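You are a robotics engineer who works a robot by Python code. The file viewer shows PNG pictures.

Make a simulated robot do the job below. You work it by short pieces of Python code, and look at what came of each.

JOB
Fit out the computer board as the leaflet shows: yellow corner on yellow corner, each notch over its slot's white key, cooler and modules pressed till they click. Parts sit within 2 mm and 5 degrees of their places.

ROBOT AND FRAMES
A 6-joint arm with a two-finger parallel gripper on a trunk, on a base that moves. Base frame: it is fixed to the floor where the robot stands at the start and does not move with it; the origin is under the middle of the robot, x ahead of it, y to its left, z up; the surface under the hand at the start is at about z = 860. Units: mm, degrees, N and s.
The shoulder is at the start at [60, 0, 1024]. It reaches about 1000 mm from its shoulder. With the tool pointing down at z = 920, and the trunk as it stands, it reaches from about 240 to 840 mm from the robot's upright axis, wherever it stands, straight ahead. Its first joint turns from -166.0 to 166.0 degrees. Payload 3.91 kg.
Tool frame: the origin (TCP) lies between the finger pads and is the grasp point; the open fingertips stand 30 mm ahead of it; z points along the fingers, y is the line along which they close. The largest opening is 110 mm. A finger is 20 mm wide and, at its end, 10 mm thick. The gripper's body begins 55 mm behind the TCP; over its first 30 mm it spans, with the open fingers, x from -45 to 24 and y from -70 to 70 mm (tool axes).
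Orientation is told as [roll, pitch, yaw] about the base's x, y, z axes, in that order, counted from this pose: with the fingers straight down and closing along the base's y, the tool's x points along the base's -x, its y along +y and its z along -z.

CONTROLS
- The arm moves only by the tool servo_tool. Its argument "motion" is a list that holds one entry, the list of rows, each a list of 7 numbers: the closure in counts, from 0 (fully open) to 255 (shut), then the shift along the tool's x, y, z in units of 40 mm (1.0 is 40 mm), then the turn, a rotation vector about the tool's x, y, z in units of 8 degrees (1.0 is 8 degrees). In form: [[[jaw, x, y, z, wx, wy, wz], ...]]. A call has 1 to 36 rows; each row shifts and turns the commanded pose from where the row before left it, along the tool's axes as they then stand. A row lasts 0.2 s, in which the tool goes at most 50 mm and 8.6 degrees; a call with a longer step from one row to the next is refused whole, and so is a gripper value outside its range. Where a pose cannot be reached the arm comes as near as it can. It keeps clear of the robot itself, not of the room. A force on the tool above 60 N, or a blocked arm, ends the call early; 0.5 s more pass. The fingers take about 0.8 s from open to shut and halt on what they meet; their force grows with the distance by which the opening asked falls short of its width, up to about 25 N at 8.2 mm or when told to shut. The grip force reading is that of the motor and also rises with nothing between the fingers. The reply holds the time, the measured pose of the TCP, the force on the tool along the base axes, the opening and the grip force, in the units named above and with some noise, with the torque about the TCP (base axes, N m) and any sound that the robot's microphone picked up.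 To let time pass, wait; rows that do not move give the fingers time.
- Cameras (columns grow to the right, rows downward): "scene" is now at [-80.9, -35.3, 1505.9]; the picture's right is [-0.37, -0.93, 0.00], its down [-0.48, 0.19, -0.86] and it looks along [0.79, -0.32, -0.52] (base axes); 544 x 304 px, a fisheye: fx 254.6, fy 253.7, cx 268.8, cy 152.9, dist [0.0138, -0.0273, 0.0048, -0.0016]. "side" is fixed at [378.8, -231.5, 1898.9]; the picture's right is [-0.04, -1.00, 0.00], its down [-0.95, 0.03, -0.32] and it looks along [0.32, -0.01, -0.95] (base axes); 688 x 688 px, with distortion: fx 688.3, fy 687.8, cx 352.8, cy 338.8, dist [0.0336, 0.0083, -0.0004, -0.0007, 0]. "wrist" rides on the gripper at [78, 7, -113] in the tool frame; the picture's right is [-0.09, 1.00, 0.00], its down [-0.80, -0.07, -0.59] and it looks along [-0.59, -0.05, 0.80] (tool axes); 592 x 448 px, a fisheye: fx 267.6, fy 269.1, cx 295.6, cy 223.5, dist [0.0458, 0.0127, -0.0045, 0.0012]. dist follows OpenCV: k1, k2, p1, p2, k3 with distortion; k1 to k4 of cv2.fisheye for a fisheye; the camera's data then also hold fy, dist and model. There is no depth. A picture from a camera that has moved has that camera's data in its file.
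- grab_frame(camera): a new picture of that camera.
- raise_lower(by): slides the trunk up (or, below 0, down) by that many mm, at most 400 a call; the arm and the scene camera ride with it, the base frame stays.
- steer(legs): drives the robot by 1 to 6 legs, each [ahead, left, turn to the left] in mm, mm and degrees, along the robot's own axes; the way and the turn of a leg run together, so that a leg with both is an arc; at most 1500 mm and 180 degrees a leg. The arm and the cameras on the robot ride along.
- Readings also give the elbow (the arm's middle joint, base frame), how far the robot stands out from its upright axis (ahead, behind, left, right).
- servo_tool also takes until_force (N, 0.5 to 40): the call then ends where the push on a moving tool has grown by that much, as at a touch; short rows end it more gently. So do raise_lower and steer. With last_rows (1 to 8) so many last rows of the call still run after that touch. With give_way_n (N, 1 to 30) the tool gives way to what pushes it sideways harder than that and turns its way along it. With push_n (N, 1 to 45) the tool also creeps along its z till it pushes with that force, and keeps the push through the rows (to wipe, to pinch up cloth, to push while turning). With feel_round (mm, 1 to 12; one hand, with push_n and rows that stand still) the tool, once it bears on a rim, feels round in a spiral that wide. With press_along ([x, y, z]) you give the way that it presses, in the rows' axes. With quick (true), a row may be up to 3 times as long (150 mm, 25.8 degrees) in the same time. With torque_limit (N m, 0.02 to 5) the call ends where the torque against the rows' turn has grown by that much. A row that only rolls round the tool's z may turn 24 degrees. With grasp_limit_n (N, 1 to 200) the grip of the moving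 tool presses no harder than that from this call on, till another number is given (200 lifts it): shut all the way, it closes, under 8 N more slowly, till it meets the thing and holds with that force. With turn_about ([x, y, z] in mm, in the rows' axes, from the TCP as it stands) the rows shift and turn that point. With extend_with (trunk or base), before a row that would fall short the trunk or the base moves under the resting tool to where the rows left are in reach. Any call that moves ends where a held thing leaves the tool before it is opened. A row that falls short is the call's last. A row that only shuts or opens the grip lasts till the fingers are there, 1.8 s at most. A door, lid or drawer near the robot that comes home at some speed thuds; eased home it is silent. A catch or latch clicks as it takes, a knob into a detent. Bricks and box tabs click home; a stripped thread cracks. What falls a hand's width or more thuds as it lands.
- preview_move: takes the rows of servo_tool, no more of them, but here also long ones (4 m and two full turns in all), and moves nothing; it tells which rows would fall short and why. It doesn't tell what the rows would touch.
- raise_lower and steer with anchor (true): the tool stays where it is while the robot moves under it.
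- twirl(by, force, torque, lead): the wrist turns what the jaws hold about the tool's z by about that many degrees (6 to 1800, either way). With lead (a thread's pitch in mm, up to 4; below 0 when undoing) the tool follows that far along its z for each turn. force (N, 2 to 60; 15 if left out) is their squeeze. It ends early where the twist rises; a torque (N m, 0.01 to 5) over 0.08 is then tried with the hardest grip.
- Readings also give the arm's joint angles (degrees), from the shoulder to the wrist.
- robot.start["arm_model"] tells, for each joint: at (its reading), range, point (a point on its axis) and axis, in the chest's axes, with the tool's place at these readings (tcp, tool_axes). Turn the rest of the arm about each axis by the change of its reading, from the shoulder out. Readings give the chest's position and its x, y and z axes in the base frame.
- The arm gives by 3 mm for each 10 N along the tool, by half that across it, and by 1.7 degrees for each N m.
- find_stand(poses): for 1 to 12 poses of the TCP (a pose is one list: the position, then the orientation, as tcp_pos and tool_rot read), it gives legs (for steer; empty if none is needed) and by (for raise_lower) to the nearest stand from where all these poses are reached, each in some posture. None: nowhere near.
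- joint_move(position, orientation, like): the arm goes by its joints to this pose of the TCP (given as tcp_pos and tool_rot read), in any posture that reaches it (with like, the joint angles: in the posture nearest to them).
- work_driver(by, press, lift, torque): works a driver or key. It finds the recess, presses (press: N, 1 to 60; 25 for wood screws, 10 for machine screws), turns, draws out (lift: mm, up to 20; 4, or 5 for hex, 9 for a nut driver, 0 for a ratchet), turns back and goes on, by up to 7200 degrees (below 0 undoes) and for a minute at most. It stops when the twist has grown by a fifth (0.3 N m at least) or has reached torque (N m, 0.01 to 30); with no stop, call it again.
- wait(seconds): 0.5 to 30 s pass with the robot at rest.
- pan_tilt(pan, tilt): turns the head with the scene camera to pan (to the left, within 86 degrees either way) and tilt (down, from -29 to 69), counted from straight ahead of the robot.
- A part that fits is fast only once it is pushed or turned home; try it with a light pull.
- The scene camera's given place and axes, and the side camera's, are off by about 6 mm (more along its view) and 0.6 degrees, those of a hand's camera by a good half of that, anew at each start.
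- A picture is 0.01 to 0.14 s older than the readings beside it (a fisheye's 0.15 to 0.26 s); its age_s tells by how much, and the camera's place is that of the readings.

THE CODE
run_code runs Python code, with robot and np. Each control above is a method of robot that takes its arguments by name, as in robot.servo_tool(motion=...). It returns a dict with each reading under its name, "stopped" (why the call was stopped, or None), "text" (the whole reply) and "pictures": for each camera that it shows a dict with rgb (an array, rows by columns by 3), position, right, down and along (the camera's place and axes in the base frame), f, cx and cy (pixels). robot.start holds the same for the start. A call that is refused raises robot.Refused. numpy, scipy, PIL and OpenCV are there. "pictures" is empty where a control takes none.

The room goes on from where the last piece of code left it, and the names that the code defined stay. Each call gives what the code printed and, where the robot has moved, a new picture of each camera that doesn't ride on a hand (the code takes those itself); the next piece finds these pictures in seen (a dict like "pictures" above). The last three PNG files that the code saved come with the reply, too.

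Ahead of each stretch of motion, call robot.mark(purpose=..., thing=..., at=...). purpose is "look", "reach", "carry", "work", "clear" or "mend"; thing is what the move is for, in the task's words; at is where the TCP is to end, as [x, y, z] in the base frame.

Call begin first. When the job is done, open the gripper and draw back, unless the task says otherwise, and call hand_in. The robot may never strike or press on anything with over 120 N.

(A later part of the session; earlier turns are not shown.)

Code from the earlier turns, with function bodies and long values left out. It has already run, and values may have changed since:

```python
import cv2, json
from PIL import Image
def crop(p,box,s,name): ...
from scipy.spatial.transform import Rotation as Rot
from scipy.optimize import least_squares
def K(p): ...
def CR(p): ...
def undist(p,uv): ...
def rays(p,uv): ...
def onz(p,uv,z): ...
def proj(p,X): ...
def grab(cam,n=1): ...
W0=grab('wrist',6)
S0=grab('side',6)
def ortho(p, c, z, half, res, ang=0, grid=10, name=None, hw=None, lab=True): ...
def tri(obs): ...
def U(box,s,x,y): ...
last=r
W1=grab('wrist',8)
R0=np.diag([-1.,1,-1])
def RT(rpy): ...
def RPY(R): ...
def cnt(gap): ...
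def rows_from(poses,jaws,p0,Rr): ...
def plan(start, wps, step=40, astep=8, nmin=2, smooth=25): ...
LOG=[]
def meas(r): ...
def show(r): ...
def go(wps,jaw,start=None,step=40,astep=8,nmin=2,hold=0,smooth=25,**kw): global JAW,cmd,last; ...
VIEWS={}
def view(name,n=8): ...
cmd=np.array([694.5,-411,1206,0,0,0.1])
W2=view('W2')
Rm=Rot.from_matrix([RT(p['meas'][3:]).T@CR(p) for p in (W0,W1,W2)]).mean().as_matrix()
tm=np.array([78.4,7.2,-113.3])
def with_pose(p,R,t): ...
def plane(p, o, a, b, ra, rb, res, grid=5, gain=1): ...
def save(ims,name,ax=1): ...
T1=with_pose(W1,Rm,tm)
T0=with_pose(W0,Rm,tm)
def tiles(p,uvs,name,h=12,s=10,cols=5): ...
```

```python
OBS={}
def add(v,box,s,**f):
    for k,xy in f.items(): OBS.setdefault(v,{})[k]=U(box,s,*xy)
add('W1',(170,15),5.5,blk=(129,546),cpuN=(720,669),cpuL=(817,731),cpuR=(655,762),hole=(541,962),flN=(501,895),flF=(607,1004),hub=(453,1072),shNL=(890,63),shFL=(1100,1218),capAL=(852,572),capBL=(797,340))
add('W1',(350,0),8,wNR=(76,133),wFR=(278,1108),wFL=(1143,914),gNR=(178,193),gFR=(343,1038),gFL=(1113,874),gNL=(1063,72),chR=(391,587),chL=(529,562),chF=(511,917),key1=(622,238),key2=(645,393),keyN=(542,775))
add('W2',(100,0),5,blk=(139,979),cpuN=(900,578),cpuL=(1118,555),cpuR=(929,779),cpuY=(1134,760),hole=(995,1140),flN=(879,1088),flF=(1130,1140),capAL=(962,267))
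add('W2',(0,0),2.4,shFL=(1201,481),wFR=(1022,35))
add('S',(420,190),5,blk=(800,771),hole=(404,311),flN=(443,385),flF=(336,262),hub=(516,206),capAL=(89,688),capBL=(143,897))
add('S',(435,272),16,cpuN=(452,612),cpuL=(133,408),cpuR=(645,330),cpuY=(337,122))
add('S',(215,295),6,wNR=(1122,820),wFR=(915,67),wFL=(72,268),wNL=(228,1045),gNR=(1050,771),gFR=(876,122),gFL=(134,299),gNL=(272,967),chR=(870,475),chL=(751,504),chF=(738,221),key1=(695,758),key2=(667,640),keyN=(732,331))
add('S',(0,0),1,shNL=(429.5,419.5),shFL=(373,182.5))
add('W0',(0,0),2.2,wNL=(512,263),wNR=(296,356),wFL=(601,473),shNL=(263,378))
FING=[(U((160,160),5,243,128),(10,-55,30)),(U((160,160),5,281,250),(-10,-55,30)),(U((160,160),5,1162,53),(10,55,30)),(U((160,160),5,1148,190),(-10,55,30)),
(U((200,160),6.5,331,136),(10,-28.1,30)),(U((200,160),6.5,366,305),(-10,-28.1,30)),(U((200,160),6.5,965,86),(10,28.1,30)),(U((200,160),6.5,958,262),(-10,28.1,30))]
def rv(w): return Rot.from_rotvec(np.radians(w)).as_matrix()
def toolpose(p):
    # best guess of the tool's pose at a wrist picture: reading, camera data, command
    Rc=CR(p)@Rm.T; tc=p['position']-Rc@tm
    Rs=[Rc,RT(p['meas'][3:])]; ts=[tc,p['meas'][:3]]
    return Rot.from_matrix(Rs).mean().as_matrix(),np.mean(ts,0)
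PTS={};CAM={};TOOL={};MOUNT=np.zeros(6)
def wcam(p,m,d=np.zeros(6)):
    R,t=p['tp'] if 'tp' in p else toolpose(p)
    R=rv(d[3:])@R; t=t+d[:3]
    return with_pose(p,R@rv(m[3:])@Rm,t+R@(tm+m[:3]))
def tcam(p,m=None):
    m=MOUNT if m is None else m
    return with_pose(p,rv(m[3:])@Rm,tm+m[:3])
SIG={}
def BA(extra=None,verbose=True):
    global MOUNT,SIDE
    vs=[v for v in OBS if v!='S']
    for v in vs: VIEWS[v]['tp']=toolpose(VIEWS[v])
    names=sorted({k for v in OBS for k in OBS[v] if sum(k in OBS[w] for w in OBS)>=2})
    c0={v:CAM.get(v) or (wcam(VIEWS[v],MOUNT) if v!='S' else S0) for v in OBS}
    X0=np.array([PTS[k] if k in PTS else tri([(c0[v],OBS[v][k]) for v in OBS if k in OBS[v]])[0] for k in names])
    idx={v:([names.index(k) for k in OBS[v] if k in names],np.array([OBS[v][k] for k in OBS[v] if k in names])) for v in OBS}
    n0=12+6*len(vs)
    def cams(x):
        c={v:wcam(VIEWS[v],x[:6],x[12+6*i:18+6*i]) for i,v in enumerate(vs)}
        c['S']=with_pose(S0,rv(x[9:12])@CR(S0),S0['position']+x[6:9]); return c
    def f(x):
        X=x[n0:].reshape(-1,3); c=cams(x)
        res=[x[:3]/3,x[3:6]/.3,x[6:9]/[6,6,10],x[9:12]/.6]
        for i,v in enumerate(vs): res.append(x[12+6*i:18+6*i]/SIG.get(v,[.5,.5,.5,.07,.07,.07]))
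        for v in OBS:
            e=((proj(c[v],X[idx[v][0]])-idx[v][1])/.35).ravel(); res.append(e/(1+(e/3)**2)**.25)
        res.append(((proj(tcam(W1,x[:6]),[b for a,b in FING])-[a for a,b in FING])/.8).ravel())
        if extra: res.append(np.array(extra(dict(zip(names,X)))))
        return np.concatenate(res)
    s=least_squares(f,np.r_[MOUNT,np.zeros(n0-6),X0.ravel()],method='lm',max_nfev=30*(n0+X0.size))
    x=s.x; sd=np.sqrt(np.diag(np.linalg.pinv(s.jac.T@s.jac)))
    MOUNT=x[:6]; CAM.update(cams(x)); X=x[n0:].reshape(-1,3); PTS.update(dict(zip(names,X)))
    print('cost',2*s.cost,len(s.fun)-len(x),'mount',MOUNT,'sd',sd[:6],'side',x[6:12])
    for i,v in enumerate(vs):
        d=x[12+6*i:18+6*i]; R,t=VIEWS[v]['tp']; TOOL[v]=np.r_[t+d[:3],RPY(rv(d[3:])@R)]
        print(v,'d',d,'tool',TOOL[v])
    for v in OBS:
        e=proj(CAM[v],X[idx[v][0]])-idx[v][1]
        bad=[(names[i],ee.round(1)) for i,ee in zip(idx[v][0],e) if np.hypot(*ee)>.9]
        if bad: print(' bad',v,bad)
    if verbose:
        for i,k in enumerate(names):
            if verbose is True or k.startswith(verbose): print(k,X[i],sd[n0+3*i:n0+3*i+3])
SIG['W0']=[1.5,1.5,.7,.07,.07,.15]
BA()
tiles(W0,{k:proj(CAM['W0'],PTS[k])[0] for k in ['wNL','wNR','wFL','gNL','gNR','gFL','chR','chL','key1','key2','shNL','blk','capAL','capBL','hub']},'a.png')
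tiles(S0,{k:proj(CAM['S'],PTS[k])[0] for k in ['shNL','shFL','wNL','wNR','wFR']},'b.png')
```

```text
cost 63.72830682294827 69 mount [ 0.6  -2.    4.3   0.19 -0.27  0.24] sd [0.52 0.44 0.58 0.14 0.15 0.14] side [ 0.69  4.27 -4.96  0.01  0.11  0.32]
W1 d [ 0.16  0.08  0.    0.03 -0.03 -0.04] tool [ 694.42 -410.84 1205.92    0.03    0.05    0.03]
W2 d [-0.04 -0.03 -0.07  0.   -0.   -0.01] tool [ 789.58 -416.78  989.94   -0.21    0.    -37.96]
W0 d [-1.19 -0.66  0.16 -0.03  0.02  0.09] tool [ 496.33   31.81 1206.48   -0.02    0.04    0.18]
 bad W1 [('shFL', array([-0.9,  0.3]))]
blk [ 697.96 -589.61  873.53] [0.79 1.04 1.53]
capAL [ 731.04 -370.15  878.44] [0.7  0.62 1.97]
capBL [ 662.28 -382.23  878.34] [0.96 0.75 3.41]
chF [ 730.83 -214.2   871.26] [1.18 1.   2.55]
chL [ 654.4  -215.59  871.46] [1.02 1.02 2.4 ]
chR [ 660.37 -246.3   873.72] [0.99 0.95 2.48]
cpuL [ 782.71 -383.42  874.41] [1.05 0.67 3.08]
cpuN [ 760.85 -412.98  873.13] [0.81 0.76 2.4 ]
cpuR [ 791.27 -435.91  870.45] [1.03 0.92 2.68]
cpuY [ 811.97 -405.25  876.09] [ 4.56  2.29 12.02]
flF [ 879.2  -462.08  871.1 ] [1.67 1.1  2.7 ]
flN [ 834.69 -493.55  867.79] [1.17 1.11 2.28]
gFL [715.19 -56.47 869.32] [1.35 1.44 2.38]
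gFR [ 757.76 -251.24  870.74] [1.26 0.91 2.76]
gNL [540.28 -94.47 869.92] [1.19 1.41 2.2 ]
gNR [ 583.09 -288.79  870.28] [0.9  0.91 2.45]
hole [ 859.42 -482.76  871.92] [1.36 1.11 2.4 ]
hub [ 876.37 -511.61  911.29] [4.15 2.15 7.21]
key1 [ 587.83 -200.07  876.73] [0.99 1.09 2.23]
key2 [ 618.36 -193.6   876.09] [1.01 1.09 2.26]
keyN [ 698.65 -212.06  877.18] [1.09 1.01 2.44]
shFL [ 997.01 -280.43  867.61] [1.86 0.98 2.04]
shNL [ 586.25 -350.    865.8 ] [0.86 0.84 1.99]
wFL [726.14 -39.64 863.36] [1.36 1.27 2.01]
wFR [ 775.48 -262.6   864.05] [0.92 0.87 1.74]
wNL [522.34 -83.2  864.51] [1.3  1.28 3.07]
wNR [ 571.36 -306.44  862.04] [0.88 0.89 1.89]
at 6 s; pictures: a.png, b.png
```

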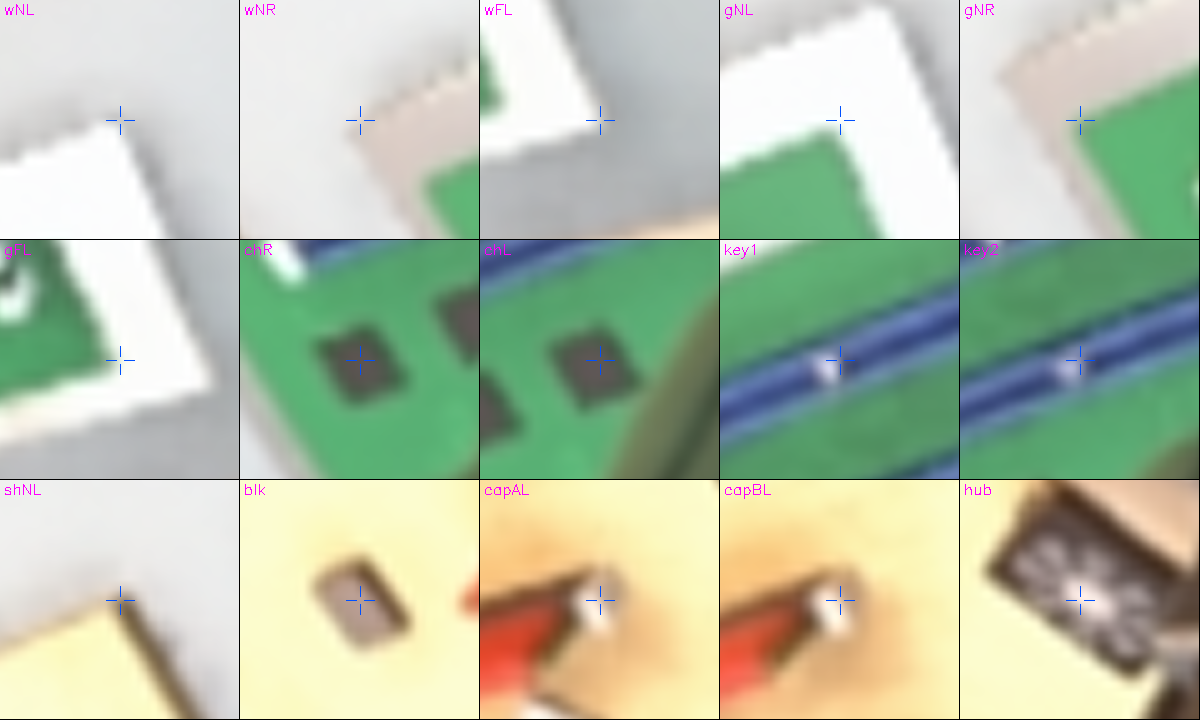

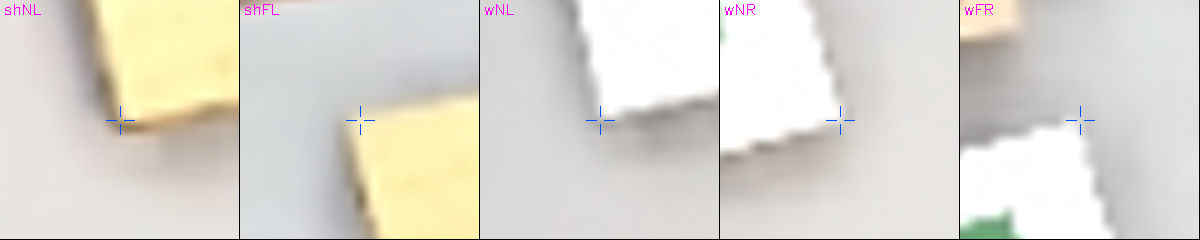

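```python
TL={}
def ptiles(v,names,name='a.png',h=12,s=10,cols=5):
    c=CAM.get(v) or wcam(VIEWS[v],MOUNT)
    d={k:proj(c,PTS[k])[0] for k in names}
    H,Wd=c['rgb'].shape[:2]
    d={k:u for k,u in d.items() if 2<u[0]<Wd-2 and 2<u[1]<(H-2 if v=='S' else 300)}
    TL[v]=(d,h,s,cols); tiles(c,d,name,h,s,cols)
def fix(v,**f):
    d,h,s,cols=TL[v]; ks=list(d)
    for k,(x,y) in f.items():
        i=ks.index(k); dx=x-(i%cols)*2*h*s-h*s; dy=y-(i//cols)*2*h*s-h*s
        assert abs(dx)<h*s and abs(dy)<h*s,k
        OBS.setdefault(v,{})[k]=d[k]+np.array([dx,dy])/s
ptiles('W0',['wNL','wNR','wFL','gNL','gNR','gFL','chR','chL','key1','key2','shNL','blk','capAL','capBL','hub'],'t.png')
fix('W0',wNL=(115,117),wNR=(344,132),wFL=(597,132),gNL=(834,128),gNR=(1073,129),gFL=(113,373),chR=(361,366),chL=(595,367),key1=(829,369),key2=(1070,371),shNL=(118,596),blk=(353,606),capAL=(597,612),capBL=(832,608),hub=(1082,606))
BA(verbose=('cpu','sh','g','w'))
cc=(PTS['cpuL']+PTS['cpuR'])/2
c4=onz(CAM['W2'],[OBS['W2'][k] for k in('cpuN','cpuL','cpuY','cpuR')],872); print(cc,c4.mean(0),np.linalg.norm(c4-np.roll(c4,1,0),axis=1))
d=c4-np.roll(c4,1,0); print(np.degrees(np.arctan2(d[:,1],d[:,0])))
cc=c4.mean(0)
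robot.mark(purpose='reach',thing='processor',at=[cc[0],cc[1],922])
go([[cc[0],cc[1],955,0,0,-37],[cc[0],cc[1],922,0,0,-37]],cnt(48),step=25)
W3=view('W3'); crop(W3,(0,0,592,300),2.4,'a.png')
ortho(wcam(W3,MOUNT),cc,872,40,.08,-37,5,'b.png')
ptiles('W3',['blk','cpuN','cpuL','cpuR','cpuY','hole','flN','flF','capAL','shFL','wFR'],'c.png')
```

```text
cost 74.1104755476983 91 mount [ 0.43 -2.46  4.07  0.03 -0.18  0.23] sd [0.51 0.41 0.58 0.12 0.15 0.13] side [ 0.79  2.2  -4.4   0.15  0.12  0.34]
W1 d [ 0.28 -0.14  0.31  0.02 -0.05 -0.04] tool [ 694.53 -411.06 1206.22    0.02    0.03    0.03]
W2 d [-0.17  0.19 -0.1   0.01  0.01 -0.  ] tool [ 789.45 -416.56  989.9    -0.21    0.02  -37.96]
W0 d [-1.03 -0.59 -0.37 -0.01  0.04  0.06] tool [ 496.48   31.88 1205.95    0.      0.05    0.14]
 bad W1 [('shFL', array([-0.9,  0.4]))]
 bad S [('shNL', array([-0. ,  1.4]))]
cpuL [ 782.48 -382.88  874.71] [1.04 0.65 3.05]
cpuN [ 760.64 -412.44  873.26] [0.8  0.74 2.39]
cpuR [ 791.06 -435.34  870.54] [1.03 0.9  2.68]
cpuY [ 811.6  -404.64  876.7 ] [ 4.59  2.26 12.09]
gFL [714.59 -56.49 871.93] [1.26 1.04 1.84]
gFR [ 757.35 -250.73  871.72] [1.22 0.84 2.65]
gNL [540.02 -94.09 871.65] [1.12 1.06 1.71]
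gNR [ 582.82 -288.27  871.37] [0.85 0.81 1.59]
shFL [ 996.6  -279.87  868.3 ] [1.82 0.93 2.02]
shNL [ 585.68 -349.4   864.14] [0.86 0.8  1.71]
wFL [725.83 -39.03 864.76] [1.31 1.08 1.92]
wFR [ 775.26 -262.03  864.57] [0.91 0.81 1.7 ]
wNL [521.72 -82.72 863.95] [1.25 1.12 2.65]
wNR [ 570.8  -306.24  865.62] [0.85 0.82 1.61]
[ 786.77 -409.11  872.62] [ 787.02 -409.12  872.  ] [37.33 36.96 37.61 37.17]
[ 143.32   53.29  -36.36 -127.13]
time: 7.0 | tcp_pos: [784.9, -409.1, 923.0] | tool_rot: [0.2, 0.3, -37.1] | force: [-0.1, -0.5, -0.4] | ft_torque: [-0.03, 0.01, -0.02] | finger_gap: 48.4 | finger_force: 0.0 | joint angles: [-10.6, 42.8, 0.0, 81.6, 0.3, 55.7, 47.6] | joints allow a turn about the tool's z of: [120.0, -220.0]
rows 5 meas-cmd [-2.12  0.02  1.    0.2   0.3  -0.1 ] chest [200.5, -442.1, 1024.1] []
W3 cam in tool [  78.59    9.36 -113.06] [-27.55 -30.21  91.54]
at 7 s; pictures: scene, side, a.png, b.png, c.png
```

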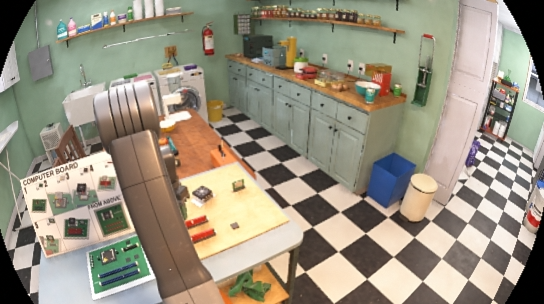

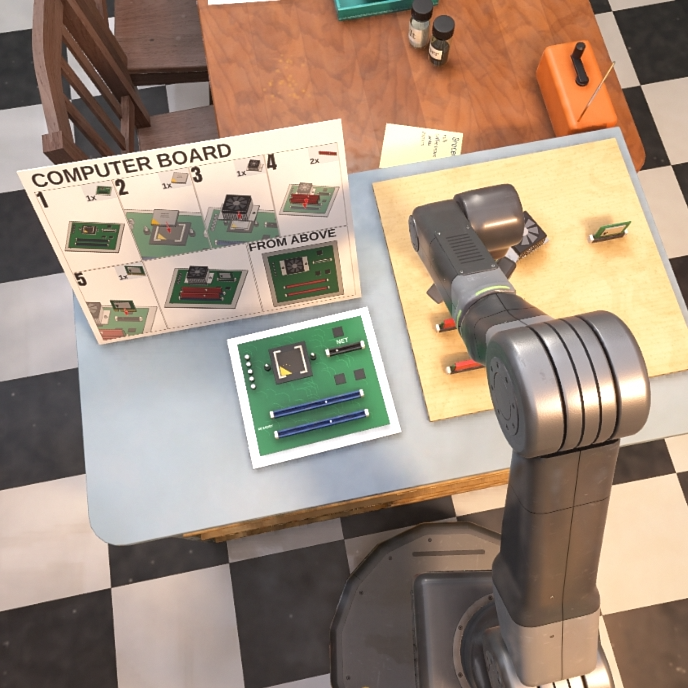

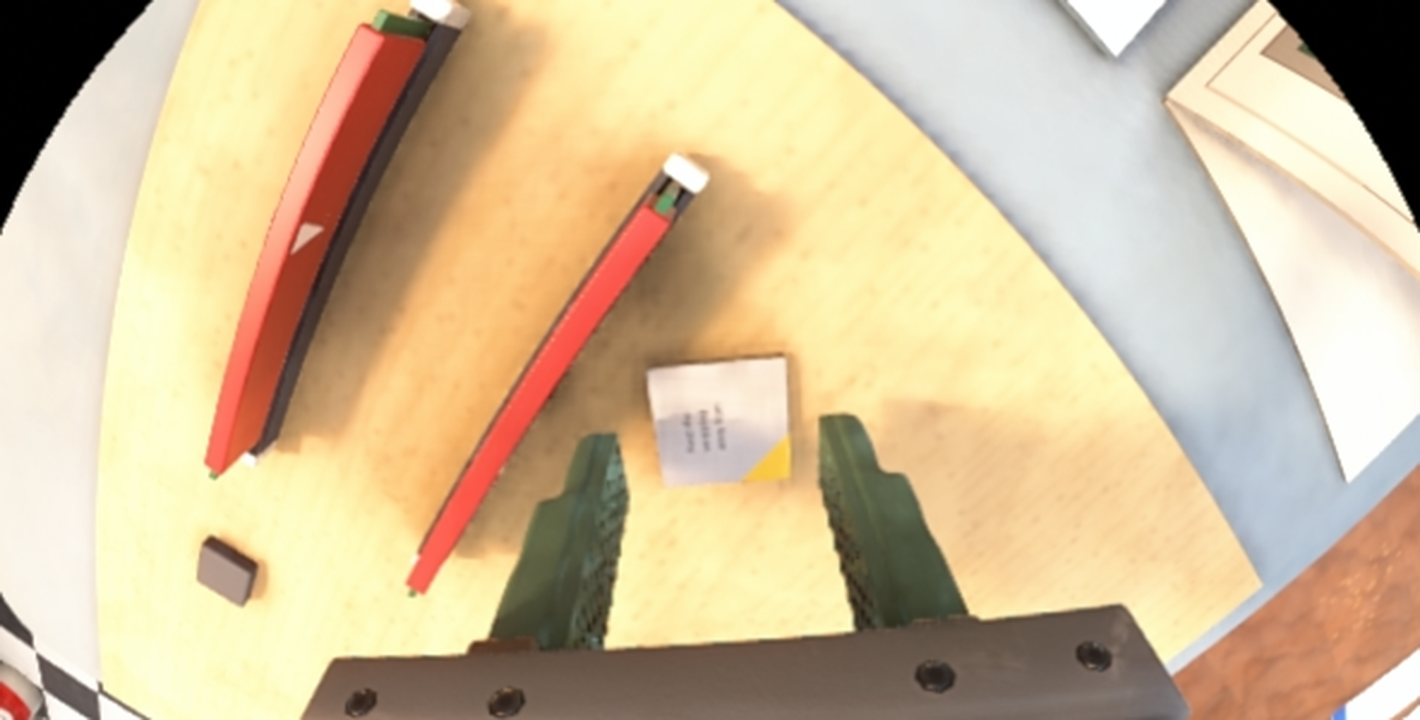

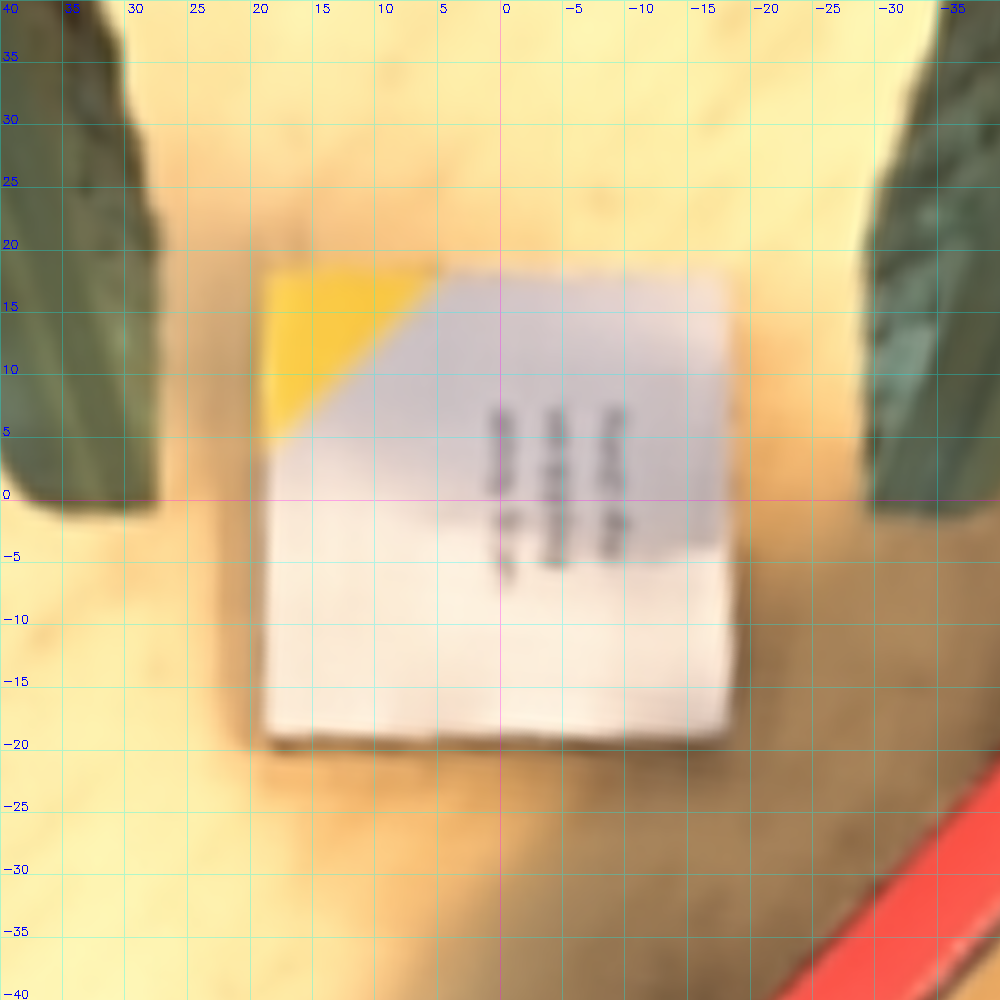

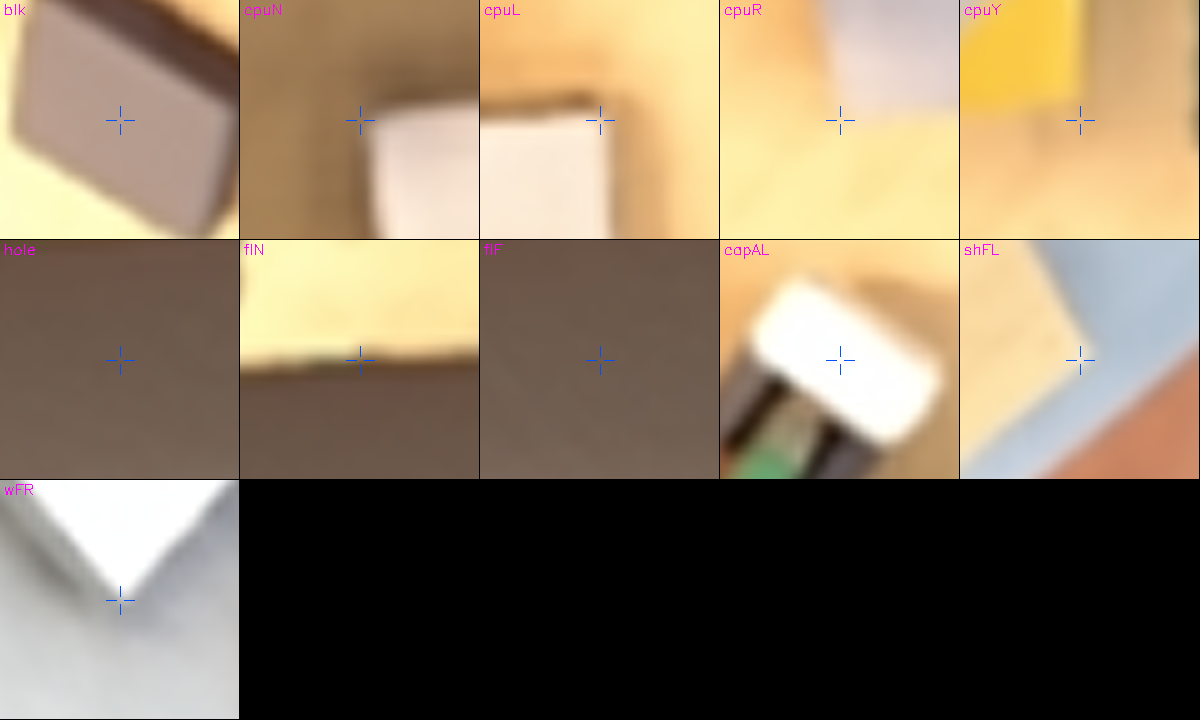

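```python
fix('W3',blk=(117,117),cpuN=(367,109),cpuL=(608,113),cpuR=(842,122),cpuY=(1082,100),capAL=(846,359),shFL=(1100,359),wFR=(122,603))
def toolpose(p):
    Rc=CR(p)@Rm.T; tc=p['position']-Rc@tm
    return Rc,tc*.8+p['meas'][:3]*.2
for v,p in VIEWS.items():
    Rc=CR(p)@Rm.T; print(v,p['position']-Rc@tm,RPY(Rc),p['meas'],p.get('cmd'))
OBS['S']['shNL']=np.array([429.3,419.6]); OBS['S']['shFL']=np.array([372,181.5])
def same(P,ks,sd=.15):
    ks=[k for k in ks if k in P]; z=np.array([P[k][2] for k in ks]); return list((z-z.mean())/sd) if len(ks) else []
def extra(P): return same(P,['cpuN','cpuL','cpuR','cpuY'])+same(P,['gFL','gFR','gNL','gNR'])+same(P,['wFL','wFR','wNL','wNR'])+same(P,['shFL','shNL'])+same(P,['chL','chR','chF'])+same(P,['key1','key2'])+same(P,['flF','flN','hole'])
BA(extra)
```

```text
W0 [ 496.93   32.14 1206.84] [0.02 0.04 0.07] [ 498.1   32.8 1205.8    0.     0.     0.1] None
W1 [ 693.6  -410.44 1205.83] [-0.    0.05  0.05] [ 694.9 -411.4 1206.     0.     0.1    0.1] None
W2 [ 789.84 -416.69  990.11] [ -0.22   0.01 -37.92] [ 789.4 -416.8  989.9   -0.2    0.   -38. ] [ 790. -417.  990.    0.    0.  -38.]
W3 [ 786.05 -407.28  922.77] [  0.2    0.3  -37.11] [ 784.9 -409.1  923.     0.2    0.3  -37.1] [ 787.02 -409.12  922.      0.      0.    -37.  ]
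cost 102.89894085080839 129 mount [ 0.32 -2.46  4.11  0.06 -0.15  0.19] sd [0.45 0.34 0.57 0.09 0.11 0.13] side [ 0.77  1.65 -4.55  0.17  0.12  0.39]
W1 d [ 0.43 -0.05  0.39  0.03 -0.08 -0.03] tool [ 694.3  -410.69 1206.26    0.03   -0.03    0.02]
W2 d [-0.14  0.54 -0.11  0.02 -0.01 -0.02] tool [ 789.61 -416.17  989.96   -0.19    0.02  -37.94]
W0 d [-0.84 -0.3  -0.41 -0.    0.04  0.08] tool [ 496.33   31.97 1206.22    0.02    0.08    0.15]
W3 d [-0.21 -0.47 -0.06 -0.02  0.06  0.01] tool [ 785.61 -408.11  922.76    0.15    0.33  -37.1 ]
 bad W2 [('shFL', array([ 0.9, -0.1]))]
 bad S [('shNL', array([0.1, 0.9]))]
 bad W0 [('shNL', array([-0.3,  1. ]))]
 bad W3 [('shFL', array([-1. , -0.2]))]
blk [ 697.88 -588.83  873.16] [0.64 0.85 1.06]
capAL [ 731.07 -369.35  878.88] [0.51 0.44 1.36]
capBL [ 661.85 -381.44  879.44] [0.66 0.62 1.57]
chF [ 730.21 -213.53  872.74] [0.87 0.7  1.28]
chL [ 653.88 -214.88  872.74] [0.8  0.68 1.27]
chR [ 660.41 -245.24  872.76] [0.76 0.66 1.27]
cpuL [ 783.63 -382.74  871.25] [0.62 0.46 1.34]
cpuN [ 761.04 -412.35  871.24] [0.55 0.53 1.34]
cpuR [ 791.01 -434.86  871.24] [0.64 0.61 1.34]
cpuY [ 813.58 -405.14  871.23] [0.74 0.54 1.34]
flF [ 879.95 -461.48  869.67] [1.07 0.77 1.66]
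flN [ 833.78 -491.76  869.65] [0.88 0.84 1.66]
gFL [714.46 -56.24 871.69] [1.12 0.89 1.26]
gFR [ 757.29 -250.44  871.69] [0.86 0.65 1.26]
gNL [539.86 -94.05 871.68] [0.99 0.93 1.26]
gNR [ 582.76 -288.14  871.68] [0.71 0.7  1.25]
hole [ 860.5  -482.55  869.68] [0.99 0.82 1.66]
hub [ 877.9  -511.45  908.37] [1.33 0.95 2.1 ]
key1 [ 587.34 -199.74  878.59] [0.81 0.75 1.26]
key2 [ 617.78 -193.29  878.58] [0.82 0.73 1.26]
keyN [ 698.14 -211.39  878.41] [0.95 0.79 2.21]
shFL [ 999.61 -277.71  866.34] [1.4  0.8  1.26]
shNL [ 585.77 -348.94  866.29] [0.71 0.7  1.27]
wFL [725.61 -38.81 864.74] [1.15 0.92 1.17]
wFR [ 775.28 -262.    864.73] [0.69 0.6  1.16]
wNL [521.39 -82.68 864.74] [1.06 0.99 1.17]
wNR [ 570.87 -306.16  864.77] [0.7  0.71 1.17]
at 7 s; pictures: none, as the robot has not moved
```

```python
def toolpose(p):
    Rc=CR(p)@Rm.T; tc=p['position']-Rc@tm
    return Rc,tc*.5+p['meas'][:3]*.5
def run(poses,jaws,start=None,**kw):
    global cmd,last,JAW
    st=cmd if start is None else start
    poses=[np.array(q,float) for q in poses]
    if np.isscalar(jaws): jaws=[jaws]*len(poses)
    rows=rows_from([(q[:3],RT(q[3:])) for q in poses],jaws,st[:3],RT(st[3:]))
    rows=[[r[0]]+[0. if abs(a)<1e-7 else a for a in r[1:]] for r in rows]
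    r=robot.servo_tool(motion=[rows],**kw); last=r; JAW=jaws[-1]
    cmd=poses[-1].copy()
    if r['stopped'] or 'push_n' in kw: cmd[2]=r['tcp_pos'][2]
    LOG.append((cmd.copy(),{k:v for k,v in r.items() if k!='pictures'}))
    show(r); print('stopped:',r['stopped'],'rows',len(rows),'meas-cmd',meas(r)-cmd)
    return r
def zs(p,zl): return [np.r_[p[0],p[1],z,p[3:]] for z in zl]
robot.mark(purpose='reach',thing='processor',at=[787.3,-408.9,897])
tg=np.array([787.6,-409.1,0,0,0,-37])
run(zs(tg,[918,913,908,904,901.5]+list(np.arange(900,892,-1.))),cnt(48),until_force=3)
W4=view('W4'); 
save(plane(tcam(W4),(0,0,25.5),(0,1,0),(1,0,0),(-40,40),(35,-35),.08),'a.png')
```

```text
time: 9.4 | tcp_pos: [786.5, -408.9, 898.7] | tool_rot: [0.1, 0.3, -37.1] | force: [-0.9, 0.5, 0.0] | ft_torque: [0.0, 0.0, 0.0] | finger_gap: 48.4 | finger_force: 0.1 | joint angles: [-10.6, 45.1, 0.0, 82.2, 0.3, 52.8, 47.6] | joints allow a turn about the tool's z of: [120.0, -220.0] | stopped in row 10: the force on the tool changed by as much as was asked; the commanded pose now lies on the row's line, as far along as the tool got
stopped: stopped in row 10: the force on the tool changed by as much as was asked; the commanded pose now lies on the row's line, as far along as the tool got rows 13 meas-cmd [-1.1  0.2  0.   0.1  0.3 -0.1]
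W4 cam in tool [  78.23    8.69 -113.68] [-27.55 -30.14  91.54]
at 9 s; pictures: scene, side, a.png
```

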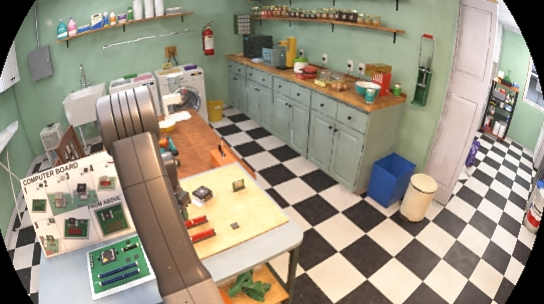

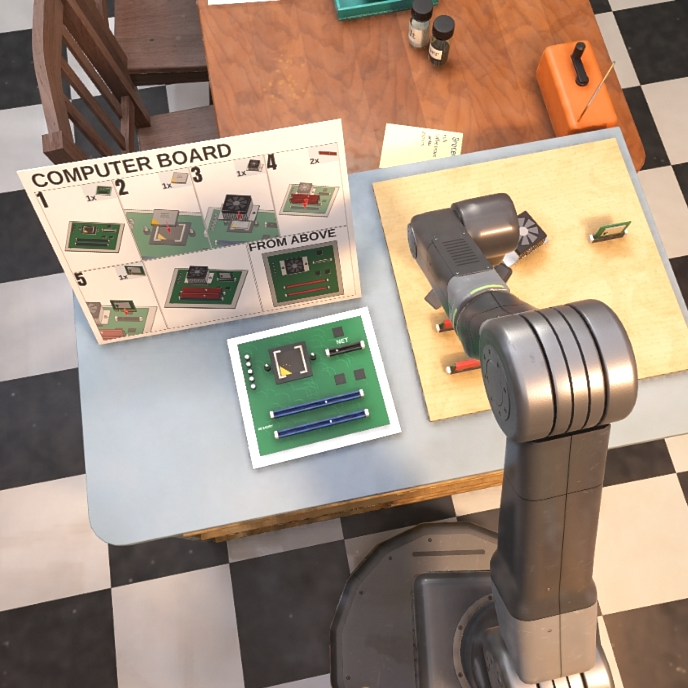

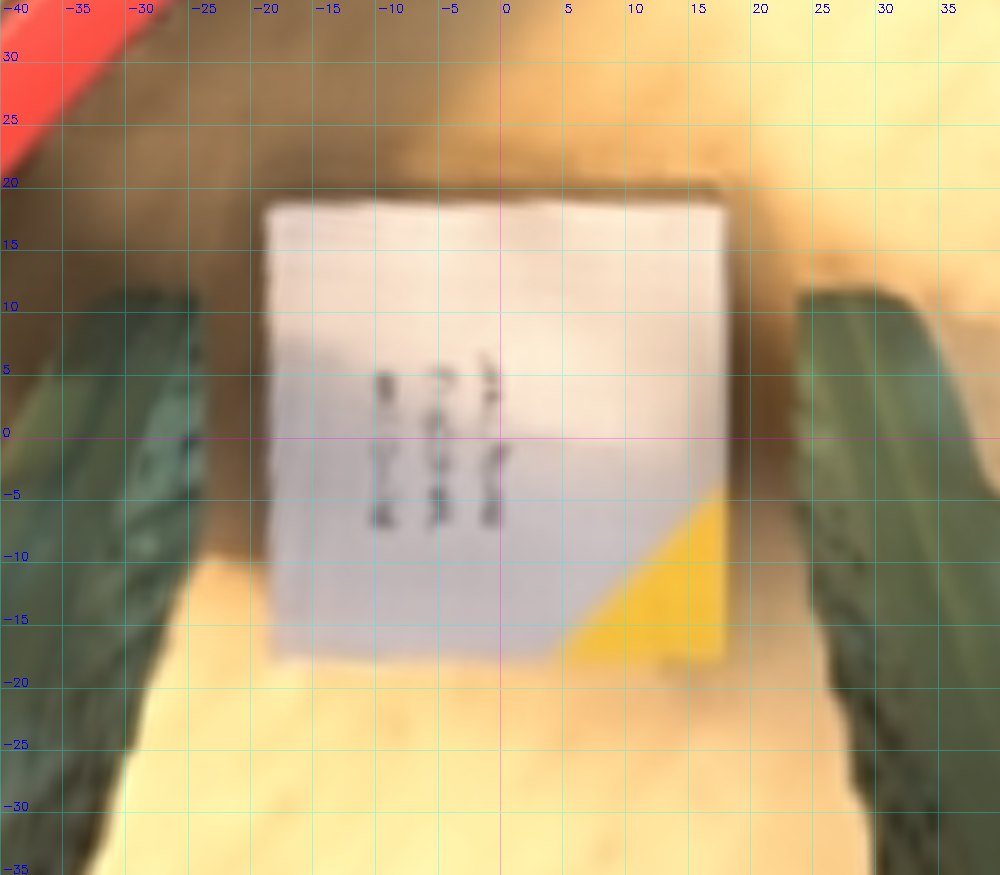

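```python
robot.mark(purpose='reach',thing='processor',at=list(cmd[:3]))
run([cmd],255)
W5=view('W5'); 
save(plane(tcam(W5),(0,0,26.5),(0,1,0),(1,0,0),(-40,40),(35,-35),.08),'a.png')
# socket from the still pictures
bang=np.degrees(np.arctan2(*((PTS['gFL']+PTS['gFR']-PTS['gNL']-PTS['gNR'])[[1,0]]))); bang2=np.degrees(np.arctan2(*((PTS['gFL']-PTS['gFR']+PTS['gNL']-PTS['gNR'])[[1,0]])))-90; print(bang,bang2)
BANG=(bang+bang2)/2
save([ortho(CAM['S'],(682,-138),876,50,.16,BANG,5),ortho(CAM['W1'],(682,-138),876,50,.16,BANG,5)],'b.png')
```

```text
time: 10.4 | tcp_pos: [786.4, -409.4, 898.9] | tool_rot: [0.0, 0.0, -37.1] | force: [0.2, 0.6, -0.2] | mean force: [0.09, 0.27, -0.14] | ft_torque: [-0.01, -0.03, 0.02] | finger_gap: 36.4 | finger_force: 25.2 | joint angles: [-10.7, 45.0, 0.0, 82.4, 0.0, 52.5, 47.7] | joints allow a turn about the tool's z of: [120.0, -220.0]
stopped: None rows 1 meas-cmd [-1.2 -0.3  0.2  0.   0.  -0.1]
W5 cam in tool [  79.19    6.56 -114.3 ] [-27.56 -30.09  91.52]
12.20570883631769 12.451085485435712
at 10 s; pictures: scene, side, a.png, b.png
```

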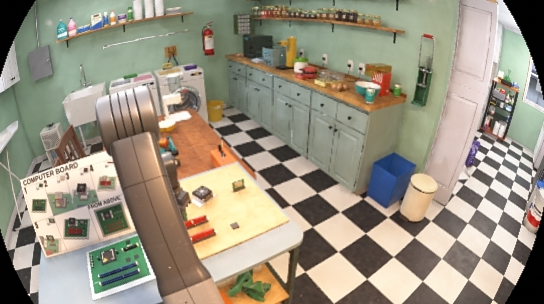

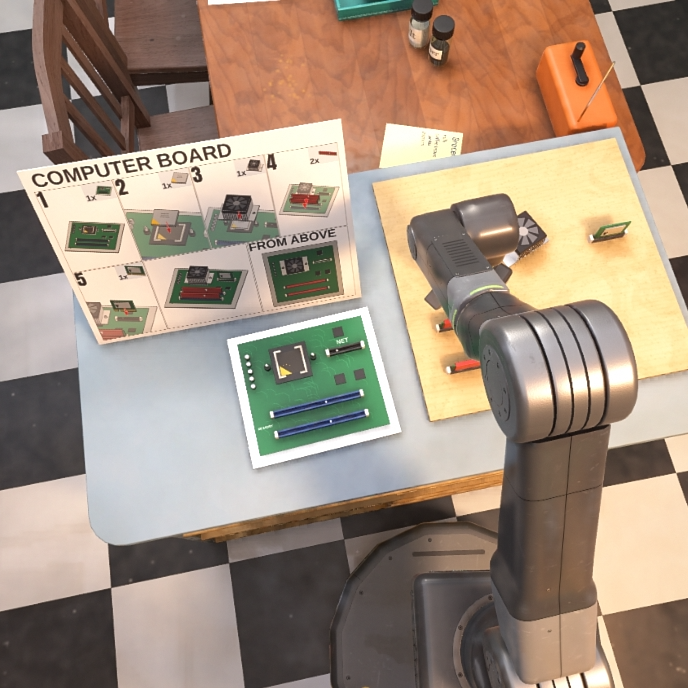

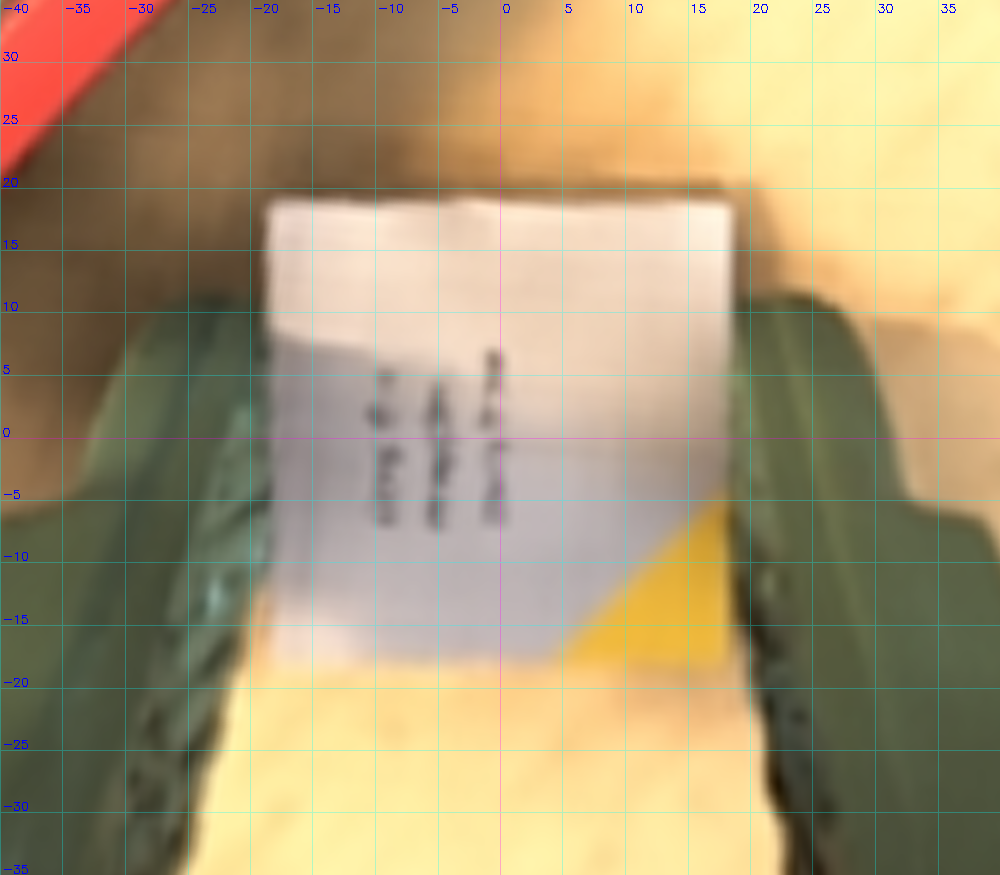

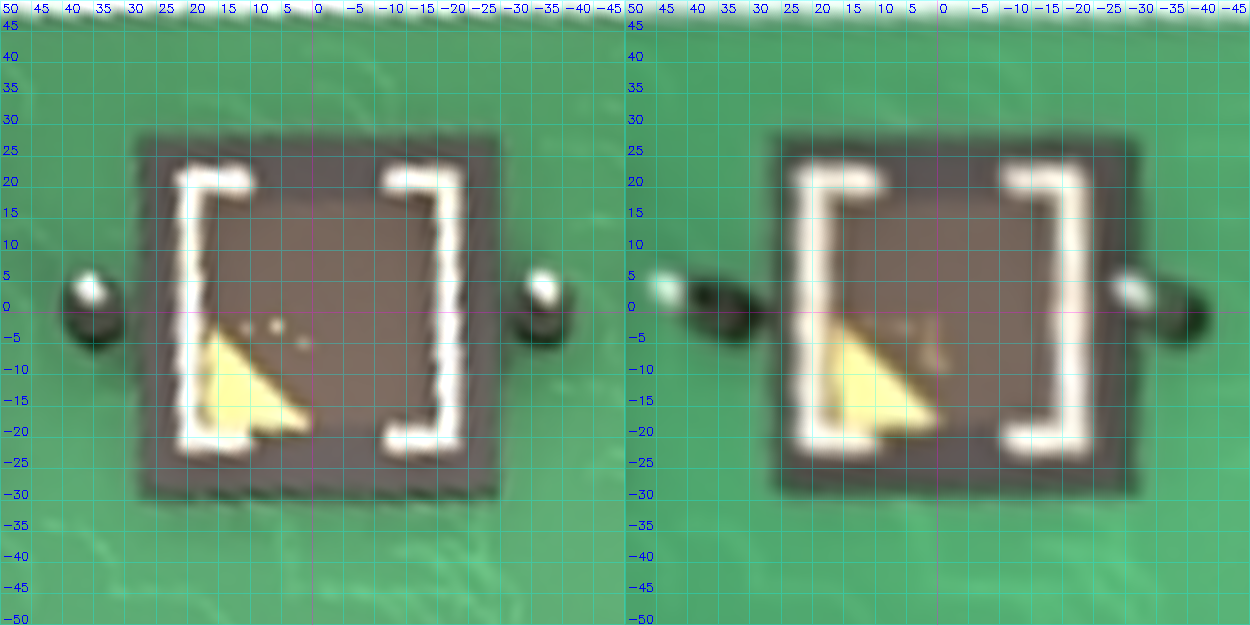

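```python
sock=np.array([682.5,-138.7]); YW=BANG+90
robot.mark(purpose='carry',thing='processor',at=[sock[0],sock[1],995])
go([[cmd[0],cmd[1],960,0,0,-37],[765,-350,1000,0,0,-8],[sock[0],sock[1],995,0,0,YW]],255,step=35,astep=8)
W6=view('W6'); crop(W6,(0,0,592,300),2.4,'a.png')
ortho(wcam(W6,MOUNT),sock,877,50,.1,BANG,5,'b.png')
BF=['wNL','wNR','wFL','wFR','gNL','gNR','gFL','gFR','chR','chL','chF','key1','key2','keyN']
ptiles('W6',BF,'c.png')
```

```text
time: 15.1 | tcp_pos: [682.1, -138.0, 994.1] | tool_rot: [0.2, -0.1, 102.2] | force: [0.1, -0.2, -0.8] | ft_torque: [0.01, -0.04, 0.0] | finger_gap: 36.4 | finger_force: 25.1 | joint angles: [-42.7, 36.2, 0.0, 79.3, 0.2, 64.6, -59.5] | joints allow a turn about the tool's z of: [230.0, -110.0]
rows 21 meas-cmd [-0.4   0.7  -0.9   0.2  -0.1  -0.13] chest [199.0, -441.5, 1024.2] []
W6 cam in tool [  79.24    6.32 -115.12] [-27.46 -30.2   91.53]
at 15 s; pictures: scene, side, a.png, b.png, c.png
```

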